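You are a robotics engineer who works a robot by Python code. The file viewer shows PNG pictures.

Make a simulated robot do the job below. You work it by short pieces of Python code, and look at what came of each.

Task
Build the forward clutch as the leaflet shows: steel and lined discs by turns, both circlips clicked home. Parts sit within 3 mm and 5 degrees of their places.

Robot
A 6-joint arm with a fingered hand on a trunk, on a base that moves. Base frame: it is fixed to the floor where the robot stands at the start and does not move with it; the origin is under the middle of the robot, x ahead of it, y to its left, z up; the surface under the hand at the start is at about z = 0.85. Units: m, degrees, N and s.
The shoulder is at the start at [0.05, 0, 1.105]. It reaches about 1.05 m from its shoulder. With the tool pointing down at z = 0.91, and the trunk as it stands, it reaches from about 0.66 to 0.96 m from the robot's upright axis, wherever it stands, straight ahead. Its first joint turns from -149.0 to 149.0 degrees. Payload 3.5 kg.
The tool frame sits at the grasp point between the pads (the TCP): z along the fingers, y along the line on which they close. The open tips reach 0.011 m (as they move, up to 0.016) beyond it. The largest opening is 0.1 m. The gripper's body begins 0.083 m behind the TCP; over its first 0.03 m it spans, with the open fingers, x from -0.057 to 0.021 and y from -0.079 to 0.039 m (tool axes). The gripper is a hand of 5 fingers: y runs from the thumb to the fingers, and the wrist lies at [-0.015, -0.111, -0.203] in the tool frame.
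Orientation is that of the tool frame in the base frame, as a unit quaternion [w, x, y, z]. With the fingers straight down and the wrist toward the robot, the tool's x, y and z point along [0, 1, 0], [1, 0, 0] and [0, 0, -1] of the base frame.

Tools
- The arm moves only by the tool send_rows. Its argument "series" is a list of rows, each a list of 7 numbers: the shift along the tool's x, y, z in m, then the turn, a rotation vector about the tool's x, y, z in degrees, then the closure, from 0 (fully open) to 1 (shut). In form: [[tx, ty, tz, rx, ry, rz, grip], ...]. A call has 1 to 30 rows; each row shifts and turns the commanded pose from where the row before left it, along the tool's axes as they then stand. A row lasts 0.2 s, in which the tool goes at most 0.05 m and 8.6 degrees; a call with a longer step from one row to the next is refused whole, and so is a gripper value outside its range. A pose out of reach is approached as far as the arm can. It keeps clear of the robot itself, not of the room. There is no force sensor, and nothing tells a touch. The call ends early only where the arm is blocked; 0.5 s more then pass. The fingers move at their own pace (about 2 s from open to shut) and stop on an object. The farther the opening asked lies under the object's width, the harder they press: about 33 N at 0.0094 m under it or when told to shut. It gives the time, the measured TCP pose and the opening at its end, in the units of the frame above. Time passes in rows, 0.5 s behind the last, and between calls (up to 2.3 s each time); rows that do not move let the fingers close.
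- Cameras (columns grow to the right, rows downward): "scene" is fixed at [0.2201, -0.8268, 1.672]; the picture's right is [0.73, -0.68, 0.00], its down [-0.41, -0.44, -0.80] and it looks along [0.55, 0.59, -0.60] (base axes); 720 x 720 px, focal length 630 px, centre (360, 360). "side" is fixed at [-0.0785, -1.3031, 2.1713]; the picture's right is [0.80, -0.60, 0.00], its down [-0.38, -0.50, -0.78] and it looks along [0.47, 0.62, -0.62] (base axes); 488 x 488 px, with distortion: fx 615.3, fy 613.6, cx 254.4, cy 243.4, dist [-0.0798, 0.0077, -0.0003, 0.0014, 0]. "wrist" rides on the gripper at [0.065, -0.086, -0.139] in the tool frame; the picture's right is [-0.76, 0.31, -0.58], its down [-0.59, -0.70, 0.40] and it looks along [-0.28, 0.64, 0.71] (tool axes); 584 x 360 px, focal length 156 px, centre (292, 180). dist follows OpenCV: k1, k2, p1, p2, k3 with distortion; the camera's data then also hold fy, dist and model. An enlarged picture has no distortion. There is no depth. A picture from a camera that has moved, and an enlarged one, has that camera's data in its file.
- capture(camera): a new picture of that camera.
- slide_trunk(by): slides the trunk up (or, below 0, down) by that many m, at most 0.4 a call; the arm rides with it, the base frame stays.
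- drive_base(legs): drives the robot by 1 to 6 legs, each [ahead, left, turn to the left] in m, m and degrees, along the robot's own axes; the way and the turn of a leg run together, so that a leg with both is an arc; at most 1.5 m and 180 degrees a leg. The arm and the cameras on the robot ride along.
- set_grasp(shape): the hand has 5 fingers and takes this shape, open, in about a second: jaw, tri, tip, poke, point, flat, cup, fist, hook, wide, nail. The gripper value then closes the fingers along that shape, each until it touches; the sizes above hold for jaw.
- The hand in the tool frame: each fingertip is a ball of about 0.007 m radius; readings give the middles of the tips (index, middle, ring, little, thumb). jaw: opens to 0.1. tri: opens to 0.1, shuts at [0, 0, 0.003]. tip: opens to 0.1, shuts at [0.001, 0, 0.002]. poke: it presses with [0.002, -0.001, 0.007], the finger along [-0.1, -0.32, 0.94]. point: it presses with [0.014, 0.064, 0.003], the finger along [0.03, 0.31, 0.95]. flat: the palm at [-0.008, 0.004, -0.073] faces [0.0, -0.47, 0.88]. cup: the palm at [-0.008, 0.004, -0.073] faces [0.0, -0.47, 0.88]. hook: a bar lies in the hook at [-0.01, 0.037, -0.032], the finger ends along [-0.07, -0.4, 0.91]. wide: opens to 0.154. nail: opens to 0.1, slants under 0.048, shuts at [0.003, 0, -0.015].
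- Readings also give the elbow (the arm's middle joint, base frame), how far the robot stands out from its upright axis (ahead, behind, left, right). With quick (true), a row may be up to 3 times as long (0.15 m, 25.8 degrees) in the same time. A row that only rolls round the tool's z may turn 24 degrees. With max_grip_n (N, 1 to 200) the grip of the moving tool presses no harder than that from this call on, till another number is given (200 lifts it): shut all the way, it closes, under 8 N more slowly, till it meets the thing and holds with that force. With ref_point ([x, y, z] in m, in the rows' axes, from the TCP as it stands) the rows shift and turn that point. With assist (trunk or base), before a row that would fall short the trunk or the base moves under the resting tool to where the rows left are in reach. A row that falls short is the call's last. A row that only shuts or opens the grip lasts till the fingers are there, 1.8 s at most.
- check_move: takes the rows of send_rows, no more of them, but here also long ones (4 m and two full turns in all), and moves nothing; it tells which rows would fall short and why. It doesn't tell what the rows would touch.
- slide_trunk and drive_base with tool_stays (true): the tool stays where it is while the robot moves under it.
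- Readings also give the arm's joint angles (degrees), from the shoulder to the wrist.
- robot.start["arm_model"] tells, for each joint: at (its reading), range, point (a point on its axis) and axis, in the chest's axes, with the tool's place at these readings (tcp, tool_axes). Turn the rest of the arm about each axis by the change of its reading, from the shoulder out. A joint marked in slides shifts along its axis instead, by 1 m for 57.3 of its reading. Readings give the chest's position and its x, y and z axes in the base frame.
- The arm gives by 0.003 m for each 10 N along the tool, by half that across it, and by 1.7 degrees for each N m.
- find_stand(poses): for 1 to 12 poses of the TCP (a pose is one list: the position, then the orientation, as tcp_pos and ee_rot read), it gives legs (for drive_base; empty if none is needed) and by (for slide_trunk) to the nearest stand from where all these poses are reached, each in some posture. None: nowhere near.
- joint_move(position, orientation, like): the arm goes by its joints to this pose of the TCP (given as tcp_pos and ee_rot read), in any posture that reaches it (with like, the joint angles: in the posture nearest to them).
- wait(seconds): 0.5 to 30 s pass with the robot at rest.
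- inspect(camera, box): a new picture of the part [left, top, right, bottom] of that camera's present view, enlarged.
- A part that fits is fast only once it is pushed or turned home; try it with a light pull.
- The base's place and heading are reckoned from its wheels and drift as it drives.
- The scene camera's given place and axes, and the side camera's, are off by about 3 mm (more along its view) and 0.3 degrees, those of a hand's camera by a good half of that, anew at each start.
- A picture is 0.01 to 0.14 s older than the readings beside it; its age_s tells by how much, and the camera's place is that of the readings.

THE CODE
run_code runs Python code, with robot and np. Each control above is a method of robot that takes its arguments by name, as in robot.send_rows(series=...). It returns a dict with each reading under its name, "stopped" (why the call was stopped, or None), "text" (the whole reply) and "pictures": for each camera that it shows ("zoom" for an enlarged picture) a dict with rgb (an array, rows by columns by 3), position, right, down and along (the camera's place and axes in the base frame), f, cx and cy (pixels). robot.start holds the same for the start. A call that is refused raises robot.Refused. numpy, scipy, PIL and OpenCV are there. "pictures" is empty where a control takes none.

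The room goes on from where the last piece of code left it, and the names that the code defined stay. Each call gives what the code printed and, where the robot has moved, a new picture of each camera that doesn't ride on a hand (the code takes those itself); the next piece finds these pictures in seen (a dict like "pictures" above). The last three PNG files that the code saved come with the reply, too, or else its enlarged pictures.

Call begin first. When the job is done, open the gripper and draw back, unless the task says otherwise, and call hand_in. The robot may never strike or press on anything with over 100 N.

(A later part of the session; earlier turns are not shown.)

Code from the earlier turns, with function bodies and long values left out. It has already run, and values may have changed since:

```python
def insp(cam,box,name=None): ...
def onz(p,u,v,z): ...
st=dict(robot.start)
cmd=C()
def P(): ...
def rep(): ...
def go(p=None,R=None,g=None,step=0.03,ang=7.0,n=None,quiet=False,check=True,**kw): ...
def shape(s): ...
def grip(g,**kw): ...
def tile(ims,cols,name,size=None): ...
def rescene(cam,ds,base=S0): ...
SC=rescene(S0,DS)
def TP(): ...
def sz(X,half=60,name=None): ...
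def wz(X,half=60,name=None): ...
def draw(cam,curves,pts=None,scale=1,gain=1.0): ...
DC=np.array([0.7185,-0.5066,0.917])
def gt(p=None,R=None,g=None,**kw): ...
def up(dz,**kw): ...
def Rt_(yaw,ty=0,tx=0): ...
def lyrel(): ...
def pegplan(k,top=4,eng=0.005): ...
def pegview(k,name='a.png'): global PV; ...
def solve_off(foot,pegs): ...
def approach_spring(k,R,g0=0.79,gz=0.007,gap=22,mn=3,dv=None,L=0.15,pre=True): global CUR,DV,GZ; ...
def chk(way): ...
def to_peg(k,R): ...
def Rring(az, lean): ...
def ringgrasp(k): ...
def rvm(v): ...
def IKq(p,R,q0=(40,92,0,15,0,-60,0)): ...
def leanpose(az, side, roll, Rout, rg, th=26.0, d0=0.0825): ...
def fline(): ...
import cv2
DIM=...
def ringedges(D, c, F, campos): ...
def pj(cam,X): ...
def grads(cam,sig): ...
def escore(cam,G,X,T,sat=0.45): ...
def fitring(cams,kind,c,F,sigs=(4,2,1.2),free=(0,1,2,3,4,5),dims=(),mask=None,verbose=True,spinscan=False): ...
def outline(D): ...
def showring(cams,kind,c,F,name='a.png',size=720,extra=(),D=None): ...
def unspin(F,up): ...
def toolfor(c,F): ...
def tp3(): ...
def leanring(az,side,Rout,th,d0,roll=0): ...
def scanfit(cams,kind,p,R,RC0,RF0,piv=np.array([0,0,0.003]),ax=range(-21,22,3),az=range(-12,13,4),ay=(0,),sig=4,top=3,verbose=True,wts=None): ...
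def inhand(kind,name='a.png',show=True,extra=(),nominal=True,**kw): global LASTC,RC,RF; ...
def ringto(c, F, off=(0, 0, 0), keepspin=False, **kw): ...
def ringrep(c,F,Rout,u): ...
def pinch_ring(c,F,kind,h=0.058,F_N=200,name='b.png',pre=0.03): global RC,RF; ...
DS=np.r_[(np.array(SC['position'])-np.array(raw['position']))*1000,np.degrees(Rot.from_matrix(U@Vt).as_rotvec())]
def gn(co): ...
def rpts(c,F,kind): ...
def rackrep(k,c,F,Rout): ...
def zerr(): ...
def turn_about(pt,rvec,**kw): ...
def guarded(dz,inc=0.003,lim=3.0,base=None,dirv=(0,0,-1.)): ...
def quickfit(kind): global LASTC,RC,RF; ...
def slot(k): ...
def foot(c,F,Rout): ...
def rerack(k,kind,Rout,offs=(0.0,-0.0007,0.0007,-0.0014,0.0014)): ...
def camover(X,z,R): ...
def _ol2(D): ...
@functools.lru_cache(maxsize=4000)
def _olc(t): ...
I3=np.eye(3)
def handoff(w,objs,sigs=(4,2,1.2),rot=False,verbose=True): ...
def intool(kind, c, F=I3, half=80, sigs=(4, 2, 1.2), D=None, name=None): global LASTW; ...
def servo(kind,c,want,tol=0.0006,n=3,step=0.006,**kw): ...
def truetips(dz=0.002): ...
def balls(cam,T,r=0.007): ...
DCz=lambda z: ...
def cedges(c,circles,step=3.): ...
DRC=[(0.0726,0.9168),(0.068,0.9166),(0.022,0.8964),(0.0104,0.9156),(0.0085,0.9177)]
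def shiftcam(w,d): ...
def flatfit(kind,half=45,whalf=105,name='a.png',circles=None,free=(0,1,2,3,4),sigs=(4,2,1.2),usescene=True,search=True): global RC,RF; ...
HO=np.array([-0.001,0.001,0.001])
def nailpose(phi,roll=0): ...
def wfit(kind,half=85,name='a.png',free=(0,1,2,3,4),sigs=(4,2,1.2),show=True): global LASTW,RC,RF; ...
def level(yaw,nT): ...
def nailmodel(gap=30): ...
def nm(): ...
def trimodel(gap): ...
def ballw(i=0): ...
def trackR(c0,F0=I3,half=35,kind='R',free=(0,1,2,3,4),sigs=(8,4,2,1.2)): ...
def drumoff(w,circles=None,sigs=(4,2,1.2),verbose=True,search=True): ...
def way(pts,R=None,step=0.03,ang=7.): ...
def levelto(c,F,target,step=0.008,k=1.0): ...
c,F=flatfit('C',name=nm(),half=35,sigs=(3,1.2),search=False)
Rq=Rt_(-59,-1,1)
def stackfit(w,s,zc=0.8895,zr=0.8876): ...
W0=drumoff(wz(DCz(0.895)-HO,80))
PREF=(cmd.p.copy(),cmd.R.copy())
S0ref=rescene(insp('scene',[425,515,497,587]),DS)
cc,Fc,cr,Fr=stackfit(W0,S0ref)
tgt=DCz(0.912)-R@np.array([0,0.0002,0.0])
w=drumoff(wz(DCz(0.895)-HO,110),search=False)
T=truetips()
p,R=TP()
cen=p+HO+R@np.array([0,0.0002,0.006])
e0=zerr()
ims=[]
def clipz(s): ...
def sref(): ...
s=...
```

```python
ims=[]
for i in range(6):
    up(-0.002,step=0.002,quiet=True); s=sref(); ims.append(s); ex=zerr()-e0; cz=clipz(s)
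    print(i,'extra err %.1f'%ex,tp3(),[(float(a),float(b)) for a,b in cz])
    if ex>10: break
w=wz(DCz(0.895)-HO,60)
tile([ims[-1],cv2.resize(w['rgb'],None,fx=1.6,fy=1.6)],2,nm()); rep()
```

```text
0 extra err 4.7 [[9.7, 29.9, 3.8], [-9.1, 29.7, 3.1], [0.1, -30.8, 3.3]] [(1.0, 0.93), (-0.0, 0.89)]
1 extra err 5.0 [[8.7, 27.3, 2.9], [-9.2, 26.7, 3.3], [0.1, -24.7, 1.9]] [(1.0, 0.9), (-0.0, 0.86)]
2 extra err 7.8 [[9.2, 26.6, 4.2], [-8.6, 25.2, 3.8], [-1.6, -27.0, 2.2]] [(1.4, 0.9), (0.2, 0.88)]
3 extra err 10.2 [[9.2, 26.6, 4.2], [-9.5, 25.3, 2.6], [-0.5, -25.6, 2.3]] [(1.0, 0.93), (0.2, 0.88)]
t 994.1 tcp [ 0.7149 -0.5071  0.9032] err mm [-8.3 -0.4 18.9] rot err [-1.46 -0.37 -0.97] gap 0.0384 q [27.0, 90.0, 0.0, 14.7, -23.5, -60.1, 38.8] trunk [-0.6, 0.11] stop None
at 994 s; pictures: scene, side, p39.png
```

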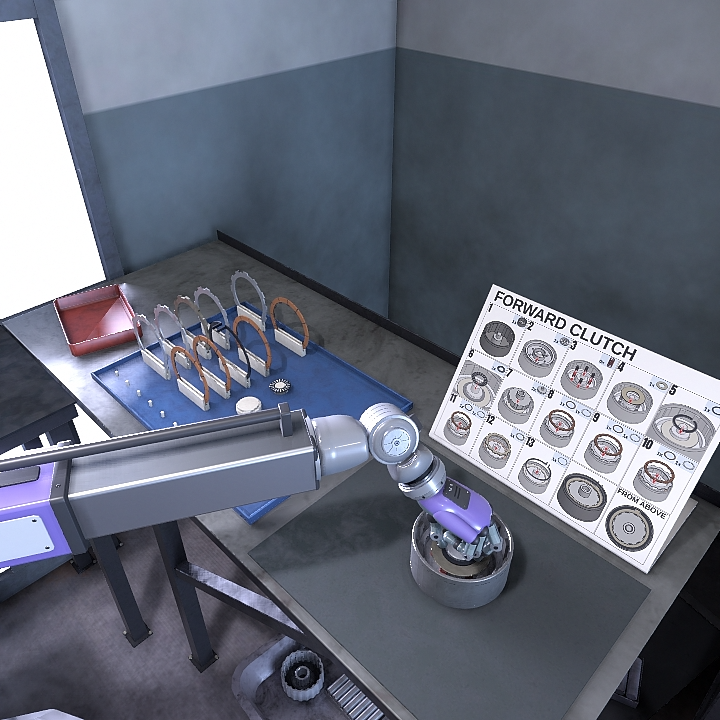

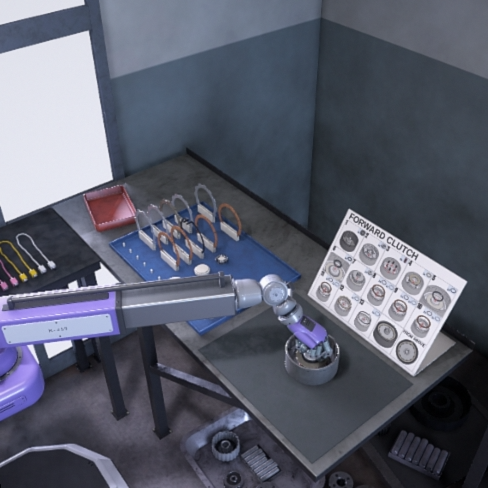

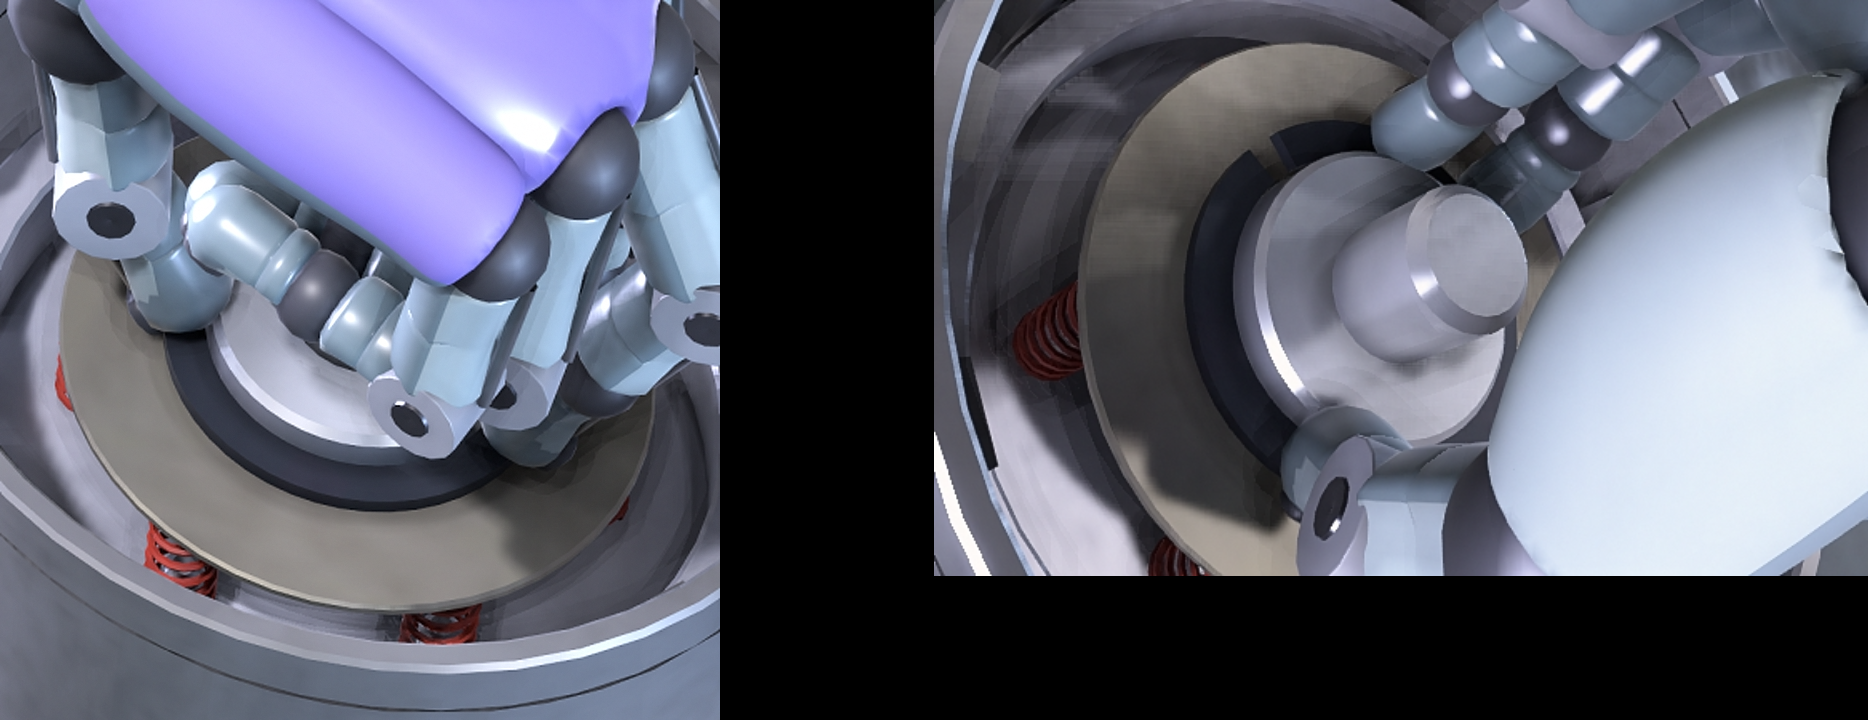

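```python
up(0.010,step=0.005,quiet=True); grip(0.45); up(0.03,step=0.01,quiet=True)
go(PREF[0],PREF[1],step=0.02,quiet=True); grip(0.55)
W1=drumoff(wz(DCz(0.895)-HO,80)); S1ref=sref()
cc,Fc,cr,Fr=stackfit(W1,S1ref); print(clipz(S1ref))
d=np.abs(S1ref['rgb'].astype(int)-S0ref['rgb'].astype(int)).max(2)
tile([S0ref,S1ref,np.repeat(np.clip(d*4,0,255).astype(np.uint8)[...,None],3,2)],3,nm(),size=640)
```

```text
HO [-2.3  0.9  2.9] score 0.701
ring c [ 0.719  -0.5069  0.8907] n [0.001 0.004 1.   ] score 0.758 {}
ring c [ 0.7187 -0.5072  0.8882] n [ 0.013 -0.011  1.   ] score 0.629 {}
[(np.float64(0.8), np.float64(0.85)), (np.float64(0.4), np.float64(0.89))]
at 999 s; pictures: scene, side, p40.png
```

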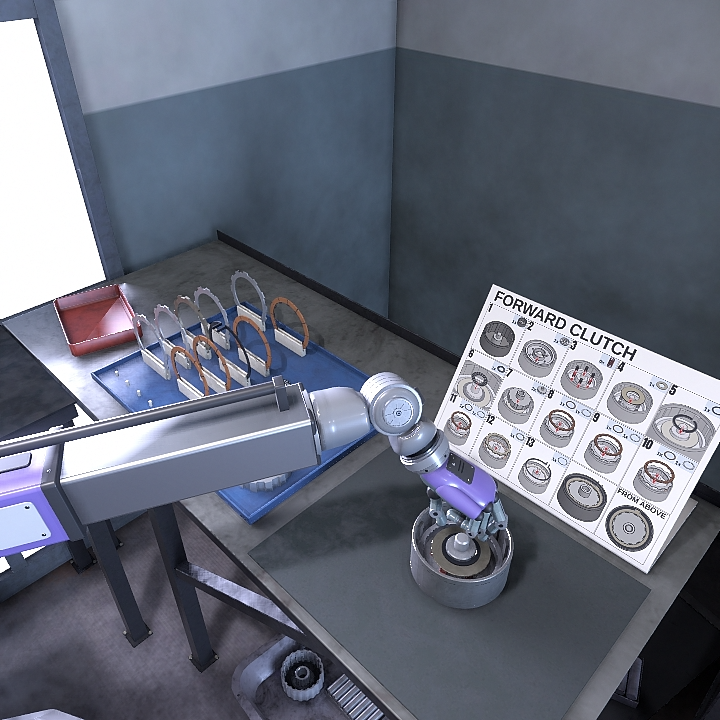

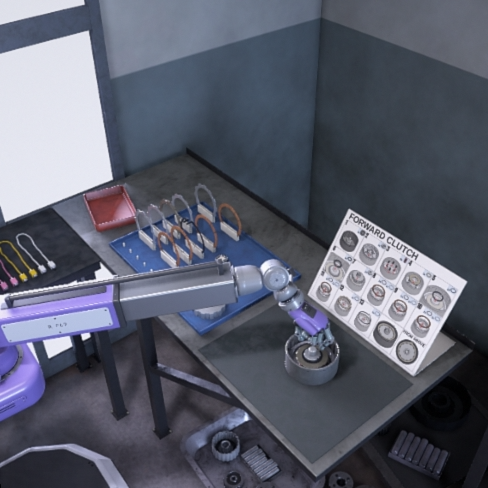

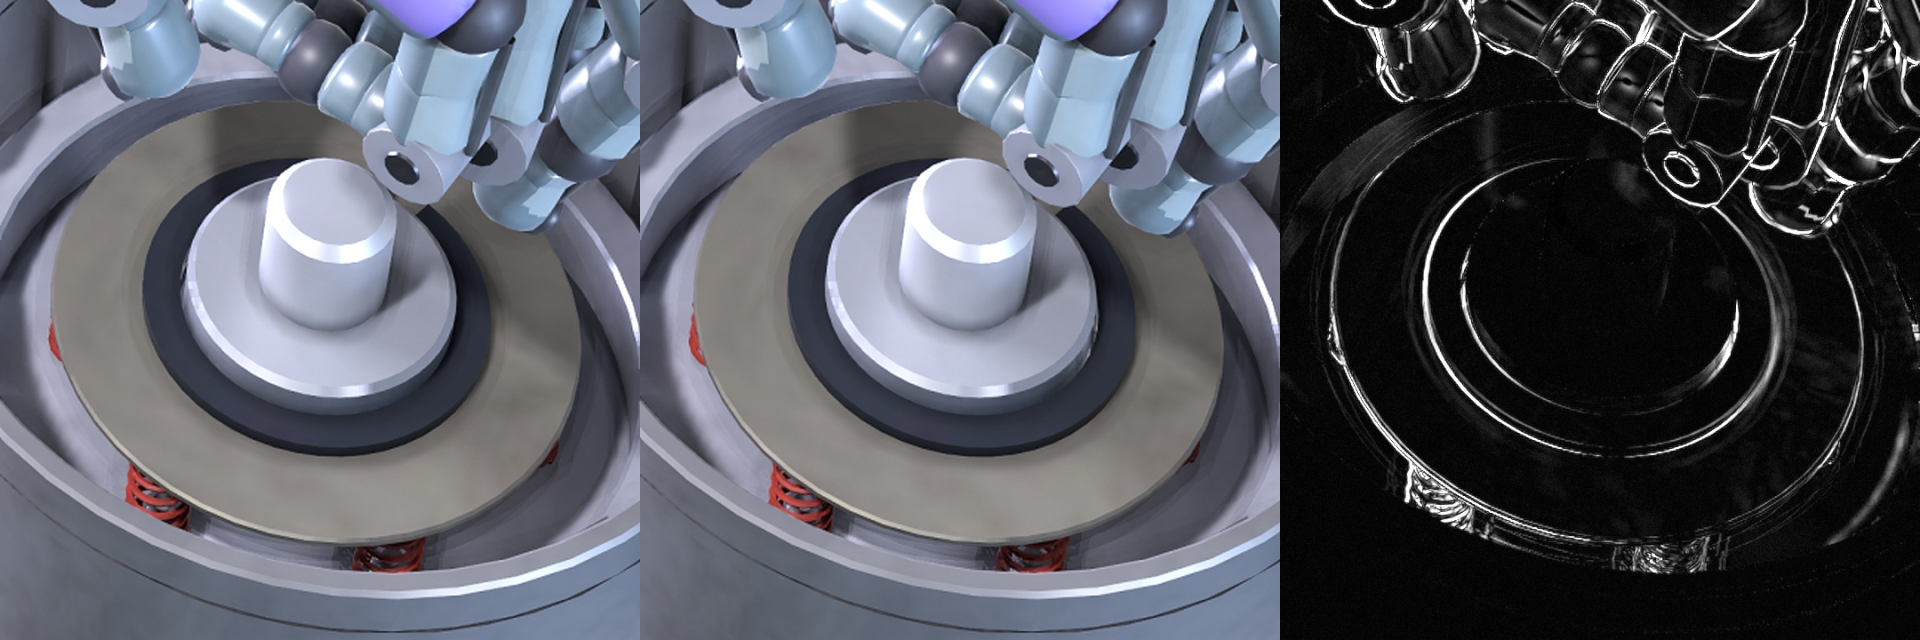

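```python
gt([0.66,-0.30,1.02],Rt_(-40),step=0.04,quiet=True)
zs=[rescene(insp('scene',b),DS) for b in ([410,417,450,457],[628,553,668,593],[473,265,513,305])]
tile(zs,3,nm(),size=500)
```

```text
at 1002 s; pictures: scene, side, p41.png
```

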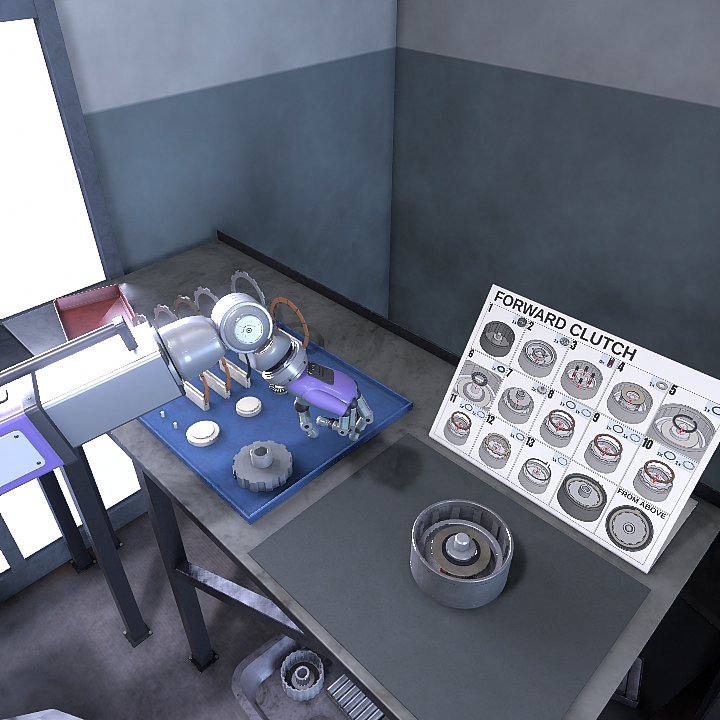

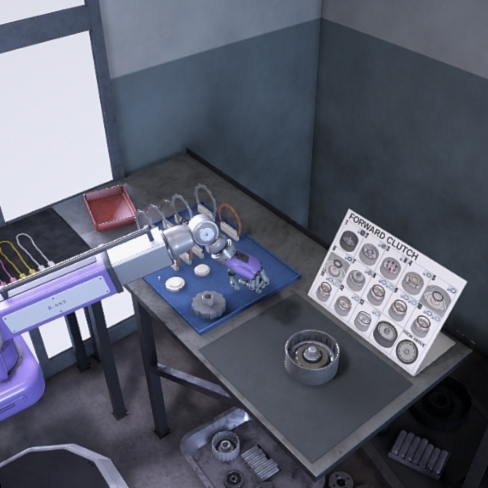

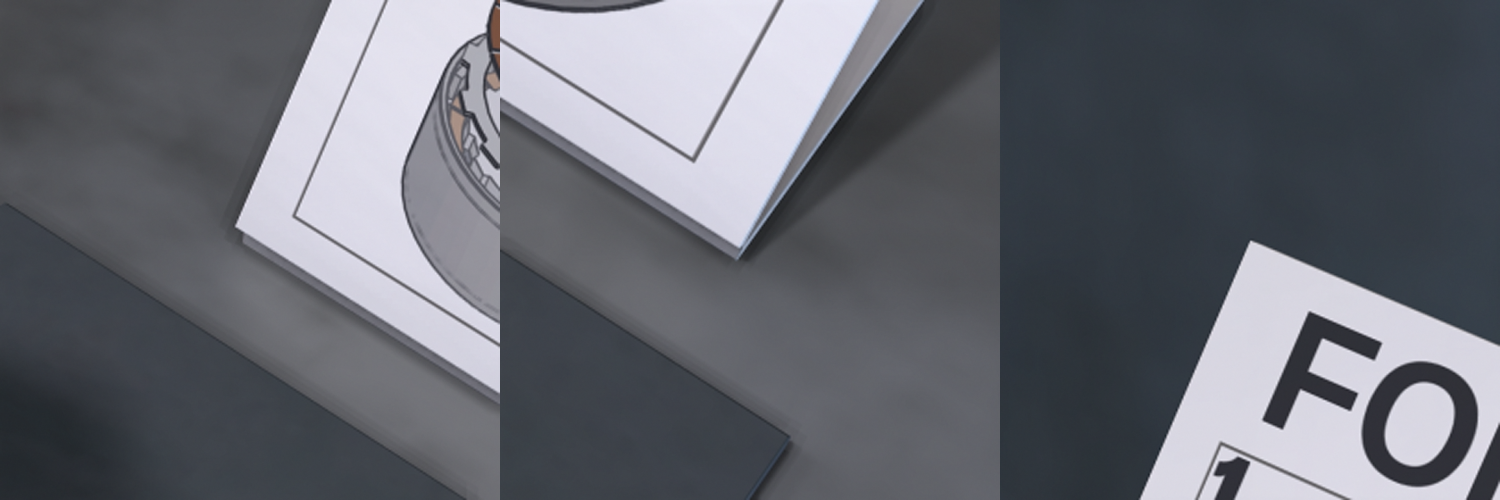

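```python
k=720/500
BL=onz(zs[0],236*k,227*k,0.8525); BR_=onz(zs[1],238*k,248*k,0.8525)
exL=(BR_-BL)/np.linalg.norm(BR_-BL)
o=np.array(zs[2]['position']); d=onz(zs[2],251*k,241*k,1.0)-o; TL=o+d*((BL-o)@exL)/(d@exL)
eyL=(TL-BL)/np.linalg.norm(TL-BL); print(BL,BR_,TL,np.linalg.norm(BR_-BL),np.linalg.norm(TL-BL))
def rect(cam,uc,vc,half,res=900):
    g=np.linspace(-half,half,res); U,V=np.meshgrid(g,-g); X=BL+exL*(uc+U[...,None])+eyL*(vc+V[...,None])
    u=pj(cam,X.reshape(-1,3)).reshape(res,res,2).astype(np.float32)
    return cv2.remap(cam['rgb'],u[...,0]-.5,u[...,1]-.5,cv2.INTER_CUBIC)
def onleaf(cam,u,v):
    o=np.array(cam['position']); d=onz(cam,u,v,0.9)-o; n=np.cross(exL,eyL); X=o+d*((BL-o)@n)/(d@n); return (X-BL)@exL,(X-BL)@eyL
LP={}
for name,(u,v) in {'4':(630,398),'5':(680,425),'6':(477,384),'7':(517,400)}.items():
    l=min(u-50,620); z=rescene(insp('scene',[l,v-50,l+100,v+50]),DS); uc,vc=onleaf(SC,u,v); LP[name]=rect(z,uc,vc,0.04)
tile([LP['5'],LP['6']],2,nm()); tile([LP['4'],LP['7']],2,nm())
```

```text
[ 0.896  -0.2869  0.8525] [ 0.9133 -0.7076  0.8525] [ 1.046  -0.2807  1.1134] 0.4210336169886044 0.3009944703479803
at 1002 s; pictures: p42.png, p43.png
```

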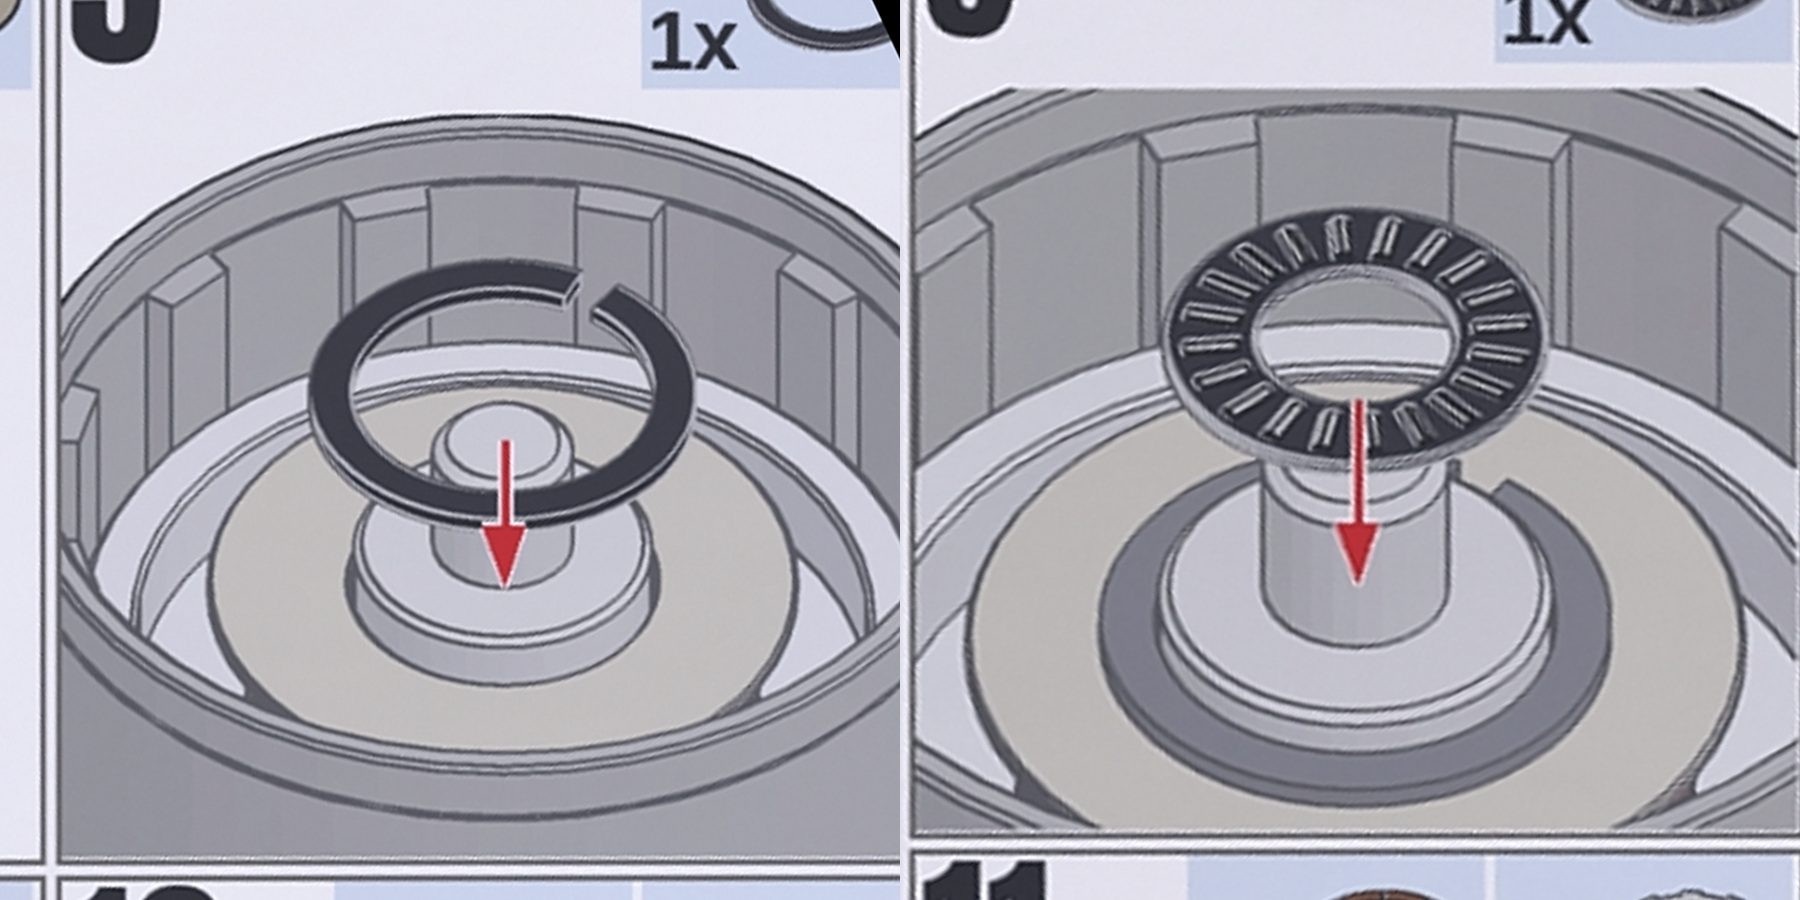

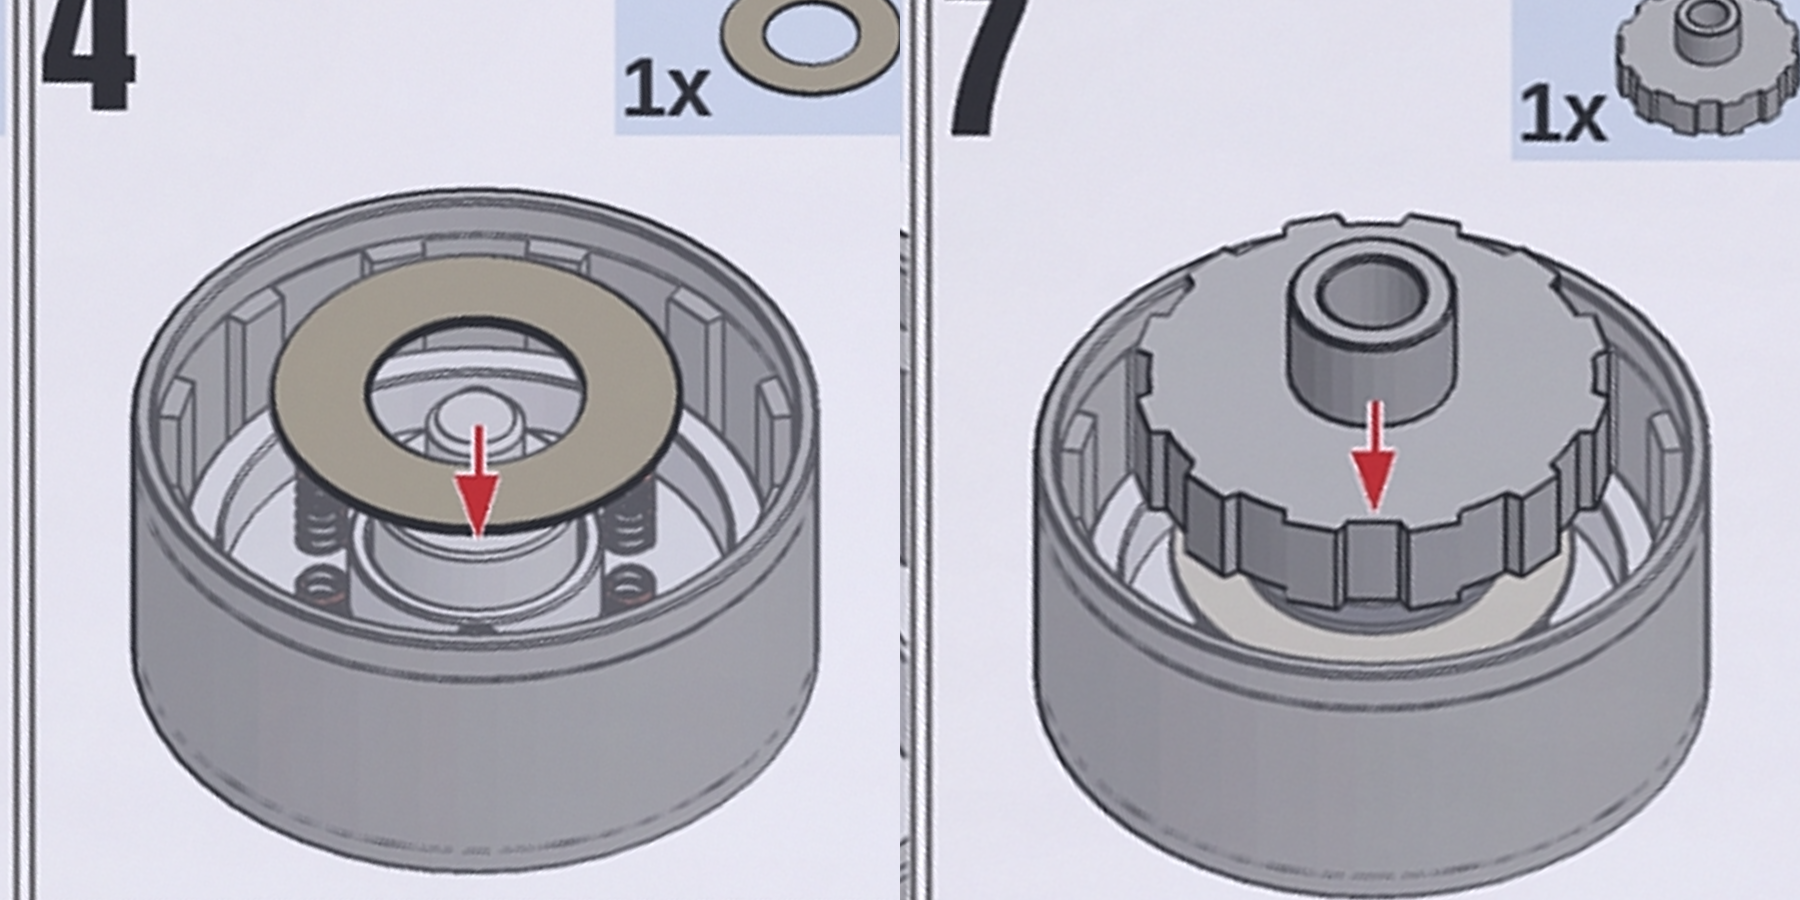

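```python
gt([0.70,-0.27,0.95],Rt_(-43,0,0),step=0.04,quiet=True)
ims=[]
for shp,g in (('tip',1.0),('poke',0),('tri',1.0),('nail',0.45),('nail',0.5),('point',0)):
    if st['shape']!=shp: shape(shp)
    if g: grip(g,max_grip_n=200); grip(g)
    p,R=TP(); t=np.array(st['fingertips']); z=sz(p+R@(t[0]*(1 if shp=='point' else 0)+[0,0,-0.01]),30)
    print(shp,g,st['finger_gap'],(t*1000).round(1).tolist())
    ims.append(z['rgb'])
tile(ims,3,nm(),size=600)
```

```text
tip 1.0 0.011 [[1.0, 10.1, 1.8], [-9.1, -11.2, -31.3], [-23.6, -17.1, -41.1], [-33.4, -15.6, -48.0], [0.3, -7.2, 4.3]]
poke 0 0.0 [[2.5, 5.1, 0.9], [-9.2, -8.0, -26.8], [-25.8, -12.9, -32.1], [-37.5, -12.4, -40.7], [9.6, 0.6, -36.1]]
tri 1.0 0.0 [[8.9, 9.5, 3.3], [-9.0, 3.4, 4.7], [-23.5, -16.4, -41.3], [-32.7, -15.3, -47.8], [0.8, -4.3, 2.1]]
nail 0.45 0.0549 [[0.0, 35.1, -7.5], [-9.1, -11.2, -33.4], [-22.6, -16.6, -40.7], [-33.3, -15.9, -47.2], [0.4, -34.8, -8.8]]
nail 0.5 0.0502 [[0.7, 31.9, -11.4], [-9.1, -11.2, -33.4], [-23.9, -16.4, -40.5], [-32.8, -15.9, -47.8], [0.0, -32.2, -11.7]]
point 0 0.0 [[13.4, 64.7, -4.5], [-9.4, -19.7, -41.7], [-24.6, -20.9, -46.6], [-35.5, -17.8, -47.2], [18.3, 31.3, -23.6]]
at 1024 s; pictures: scene, side, p44.png
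```

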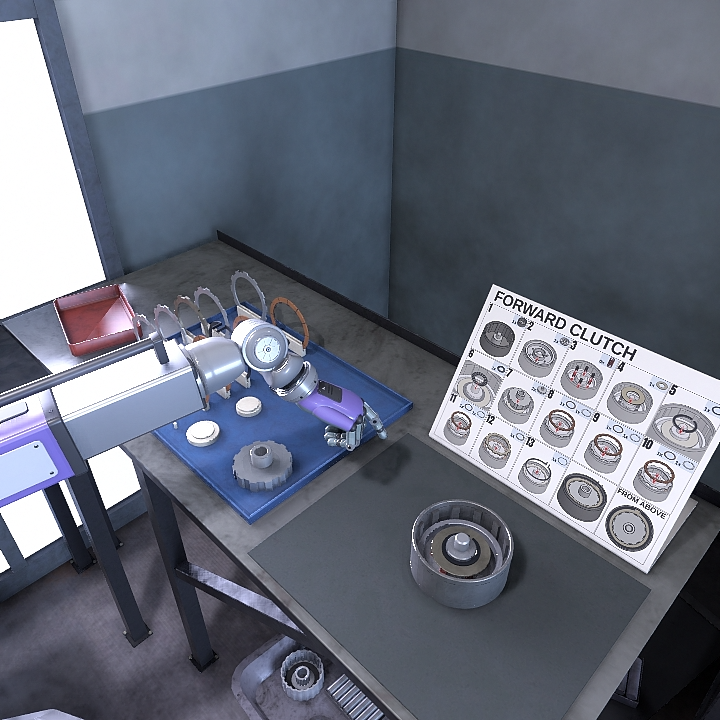

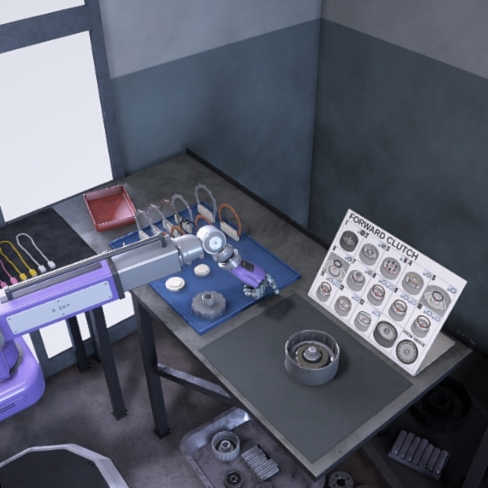

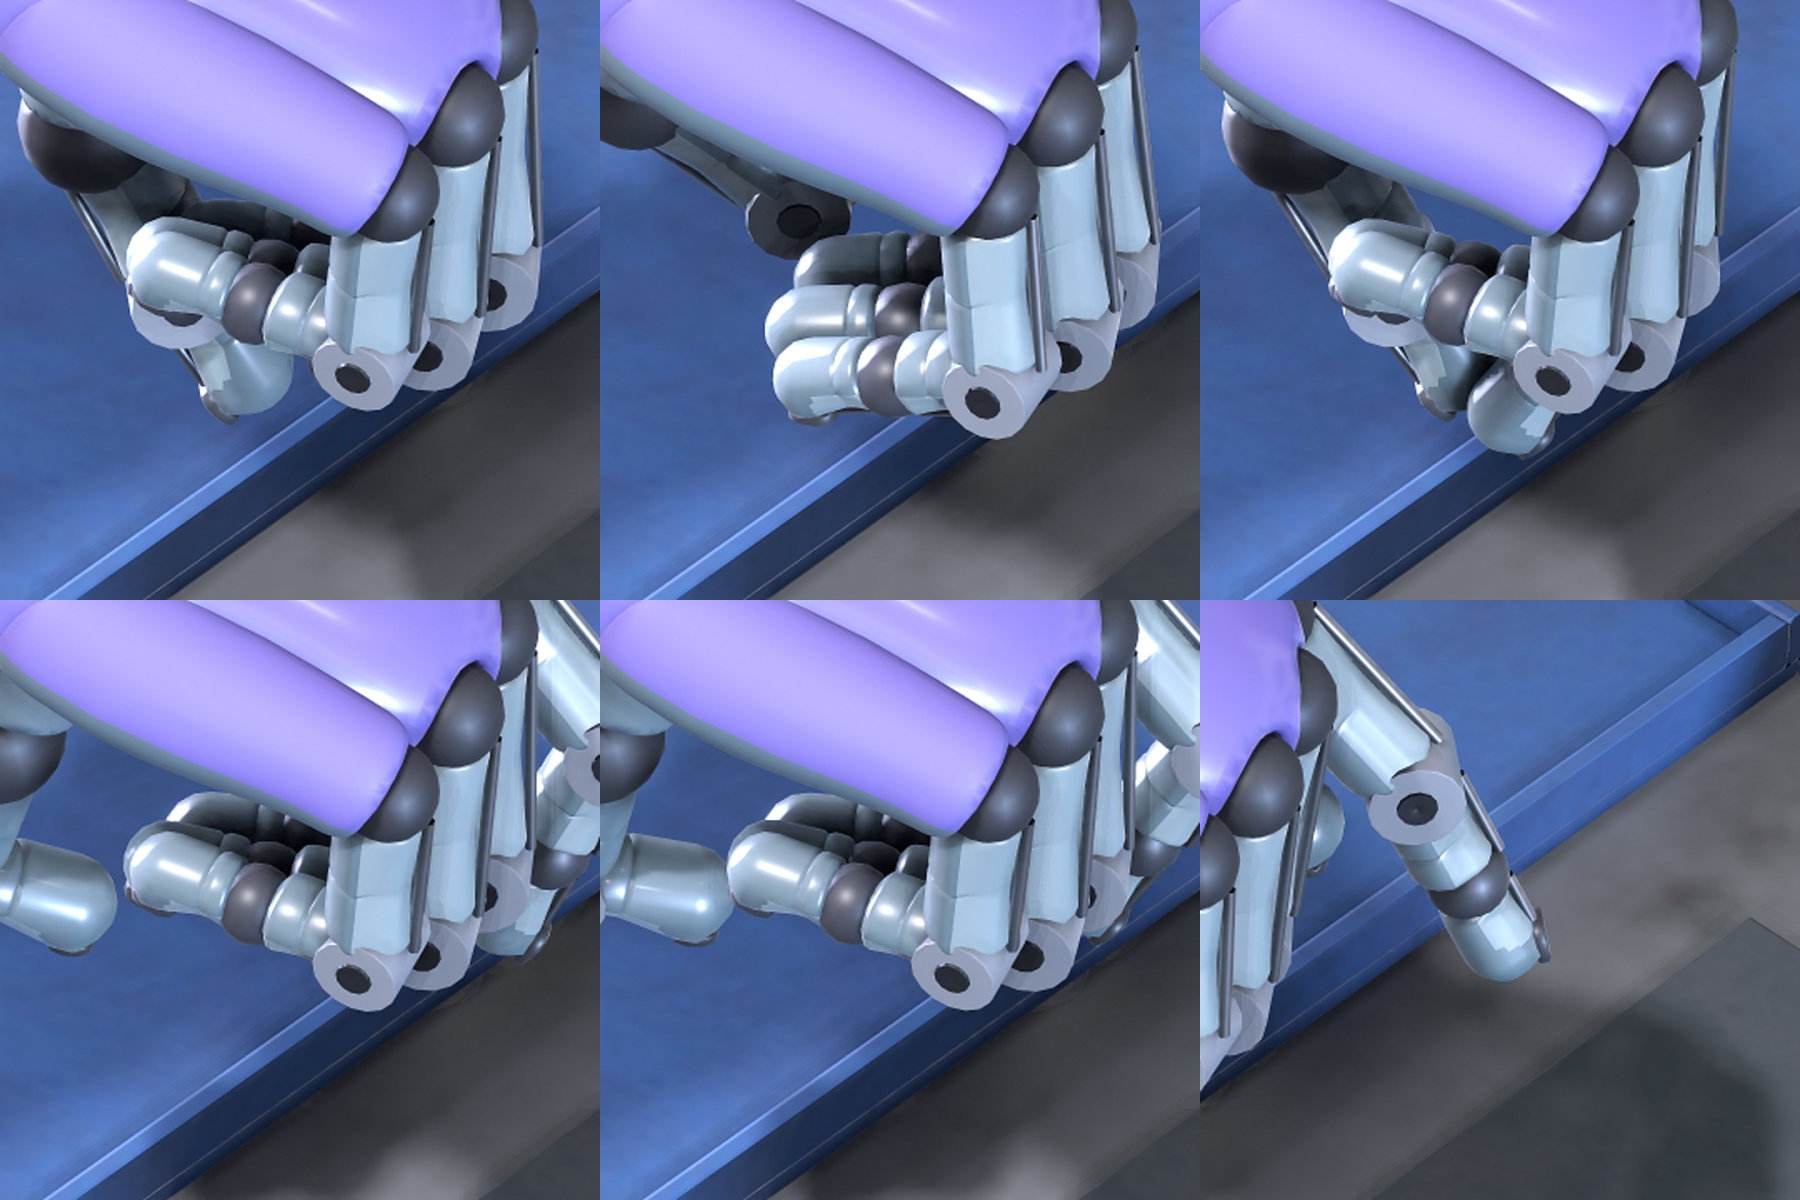

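```python
TIPP=np.array([0.0134,0.0647,-0.0045])+np.array([0.03,0.31,0.95])*0.002
def pointball():
    p,R=TP(); return p+HO+R@(np.array(st['fingertips'][0])+np.array([0.03,0.31,0.95])*0.002)
def ringpt(r,az,z): return np.array([DC[0]+r*np.cos(np.radians(az)),DC[1]+r*np.sin(np.radians(az)),z])
Rq=Rt_(-35,0,8); HO[:]=[-0.002,0.001,0.003]
A=ringpt(0.0298,55,0.899)
print(IKq(A-Rq@TIPP,Rq))
way([(np.array([0.70,-0.42,0.99])-Rq@TIPP,Rq),A+[0,0,0.05]-Rq@TIPP-HO,A+[0,0,0.015]-Rq@TIPP-HO],step=0.035)
w=drumoff(wz(DCz(0.895)-HO,90)); b=pointball(); print(b-A,zerr())
s=sz(DCz(0.9),40)
tile([draw(s,[balls(s,[b])]),draw(w,[balls(w,[b]),cedges(DC,DRC)[0]],scale=1.5)],2,nm())
```

```text
[ 29.4  91.4   0.   12.1  -3.1 -62.5   6.2]
HO [-2.5  0.9  5.3] score 0.669
[-0.0042  0.0021  0.0194] 8.983910024016662
at 1026 s; pictures: scene, side, p45.png
```

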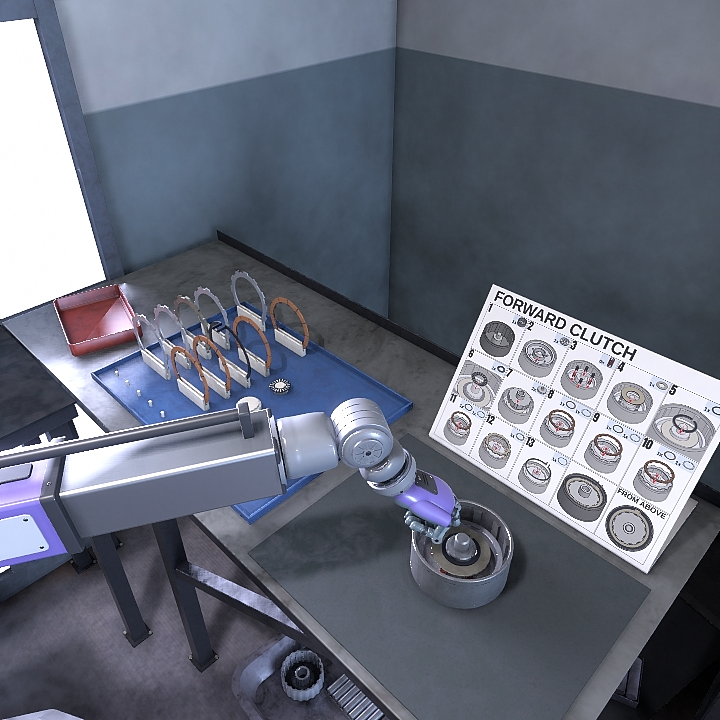

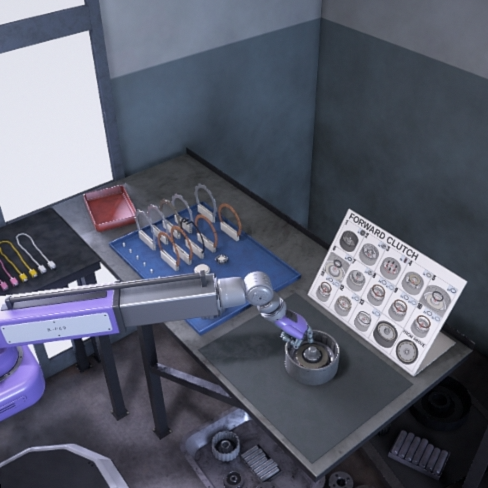

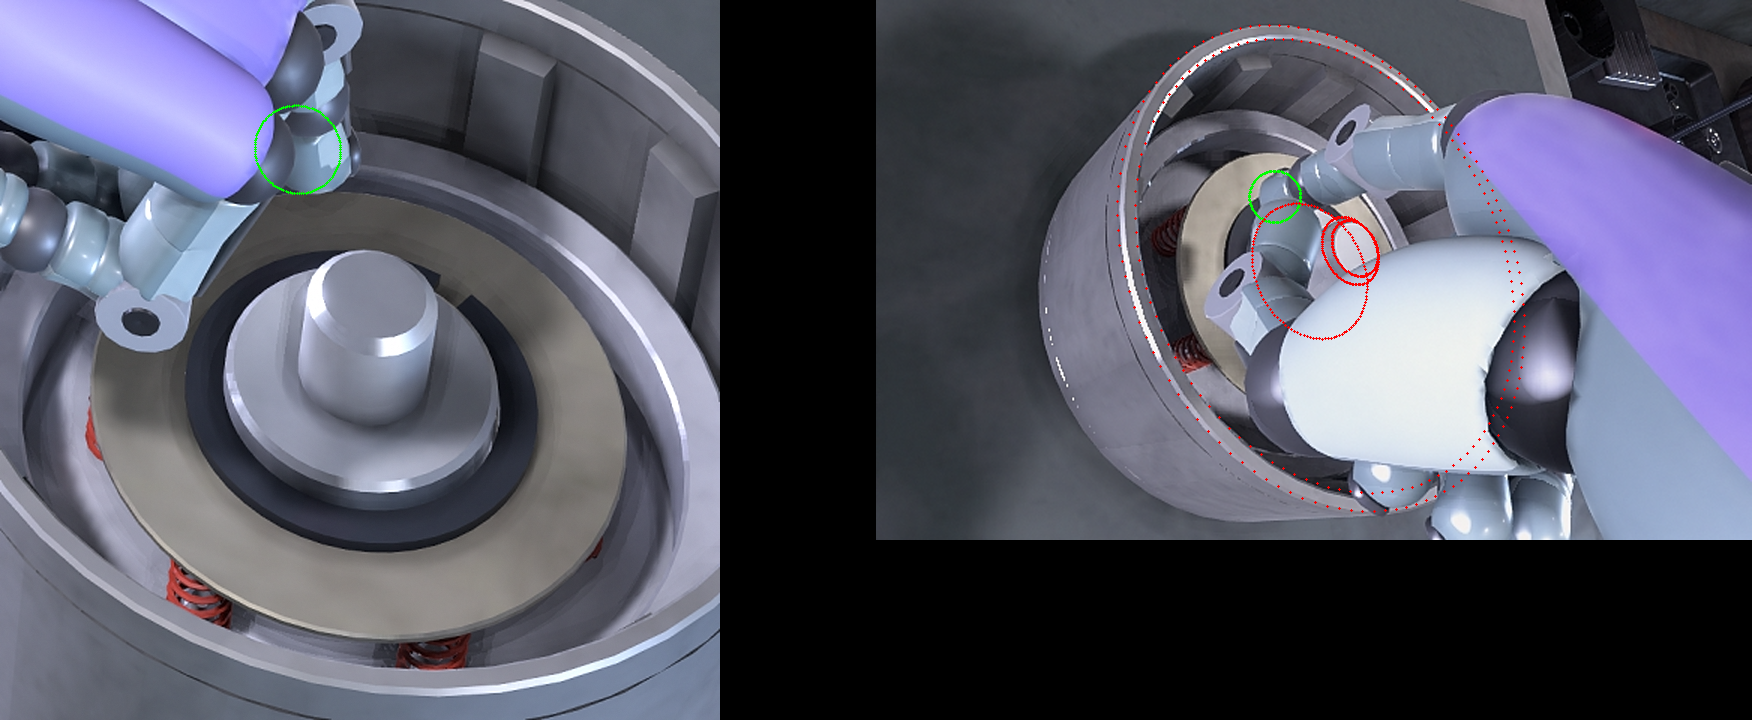

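```python
go(cmd.p+[0.0034,-0.0009,-0.013],step=0.005,quiet=True)
w=drumoff(wz(DCz(0.895)-HO,90),search=False); b=pointball(); print(((b-A)*1000).round(1),zerr())
e0=zerr(); sA=sref()
guarded(0.010,inc=0.0015,lim=1.6,base=max(e0,8.5)); b=pointball(); print(((b-A)*1000).round(1),zerr(),st['fingertips'][0])
sB=sref()
tg=np.array([-np.sin(np.radians(55)),np.cos(np.radians(55)),0])
go(cmd.p+tg*0.004,step=0.002,quiet=True); sC=sref(); print(zerr(),st['fingertips'][0])
tile([sA,sB,sC],3,nm(),size=640)
```

```text
HO [-1.8  1.   4. ] score 0.605
[-1.1  1.5  5.6] 9.983910024016218
free [np.float64(-0.8), np.float64(-0.6), np.float64(-1.8), np.float64(-1.3), np.float64(-1.5), np.float64(-2.1), np.float64(-0.9)]
[-0.9  0.7 -4.4] 9.083910024016317 [0.0142, 0.0626, -0.0033]
8.983910024016328 [0.014, 0.0653, -0.004]
at 1033 s; pictures: scene, side, p46.png
```

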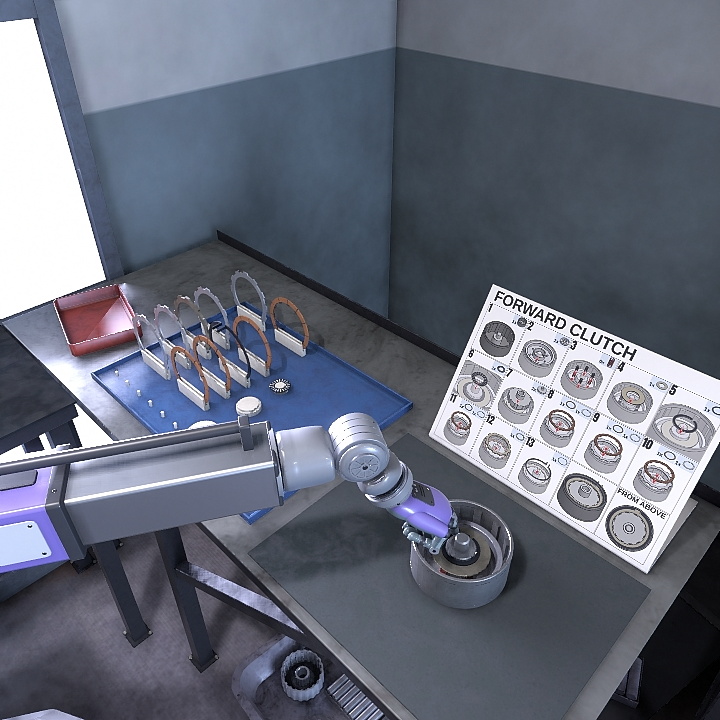

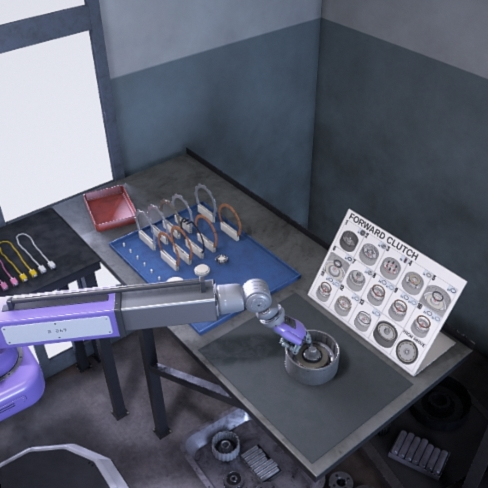

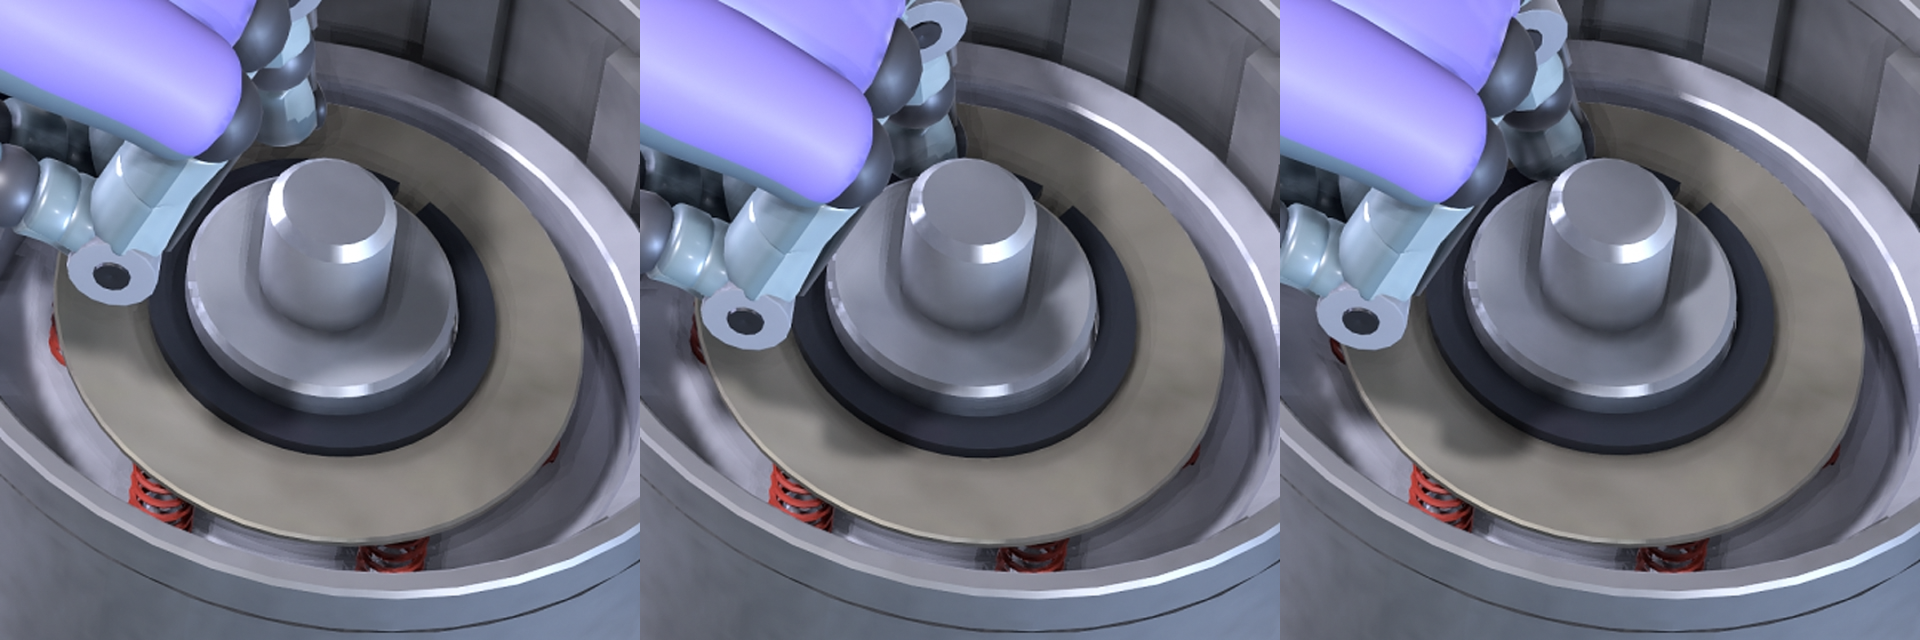

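```python
ims=[]
for k,azz in enumerate((62,69)):
    tg=np.array([-np.sin(np.radians(azz)),np.cos(np.radians(azz)),0])
    go(cmd.p+tg*0.004,step=0.002,quiet=True); ims.append(sref()); b=pointball(); print(zerr(),st['fingertips'][0],np.linalg.norm(b[:2]-DC[:2]),np.degrees(np.arctan2(b[1]-DC[1],b[0]-DC[0])),b[2])
w=wz(A-HO,49)
tile(ims+[w],3,nm(),size=640)
```

```text
9.983910024016328 [0.0136, 0.0635, -0.0033] 0.030006994934224054 69.46045948422152 0.8949712651007667
10.98391002401633 [0.0128, 0.0605, -0.0022] 0.03126378053157129 80.87409859426735 0.8948330199507908
at 1034 s; pictures: scene, side, p47.png
```

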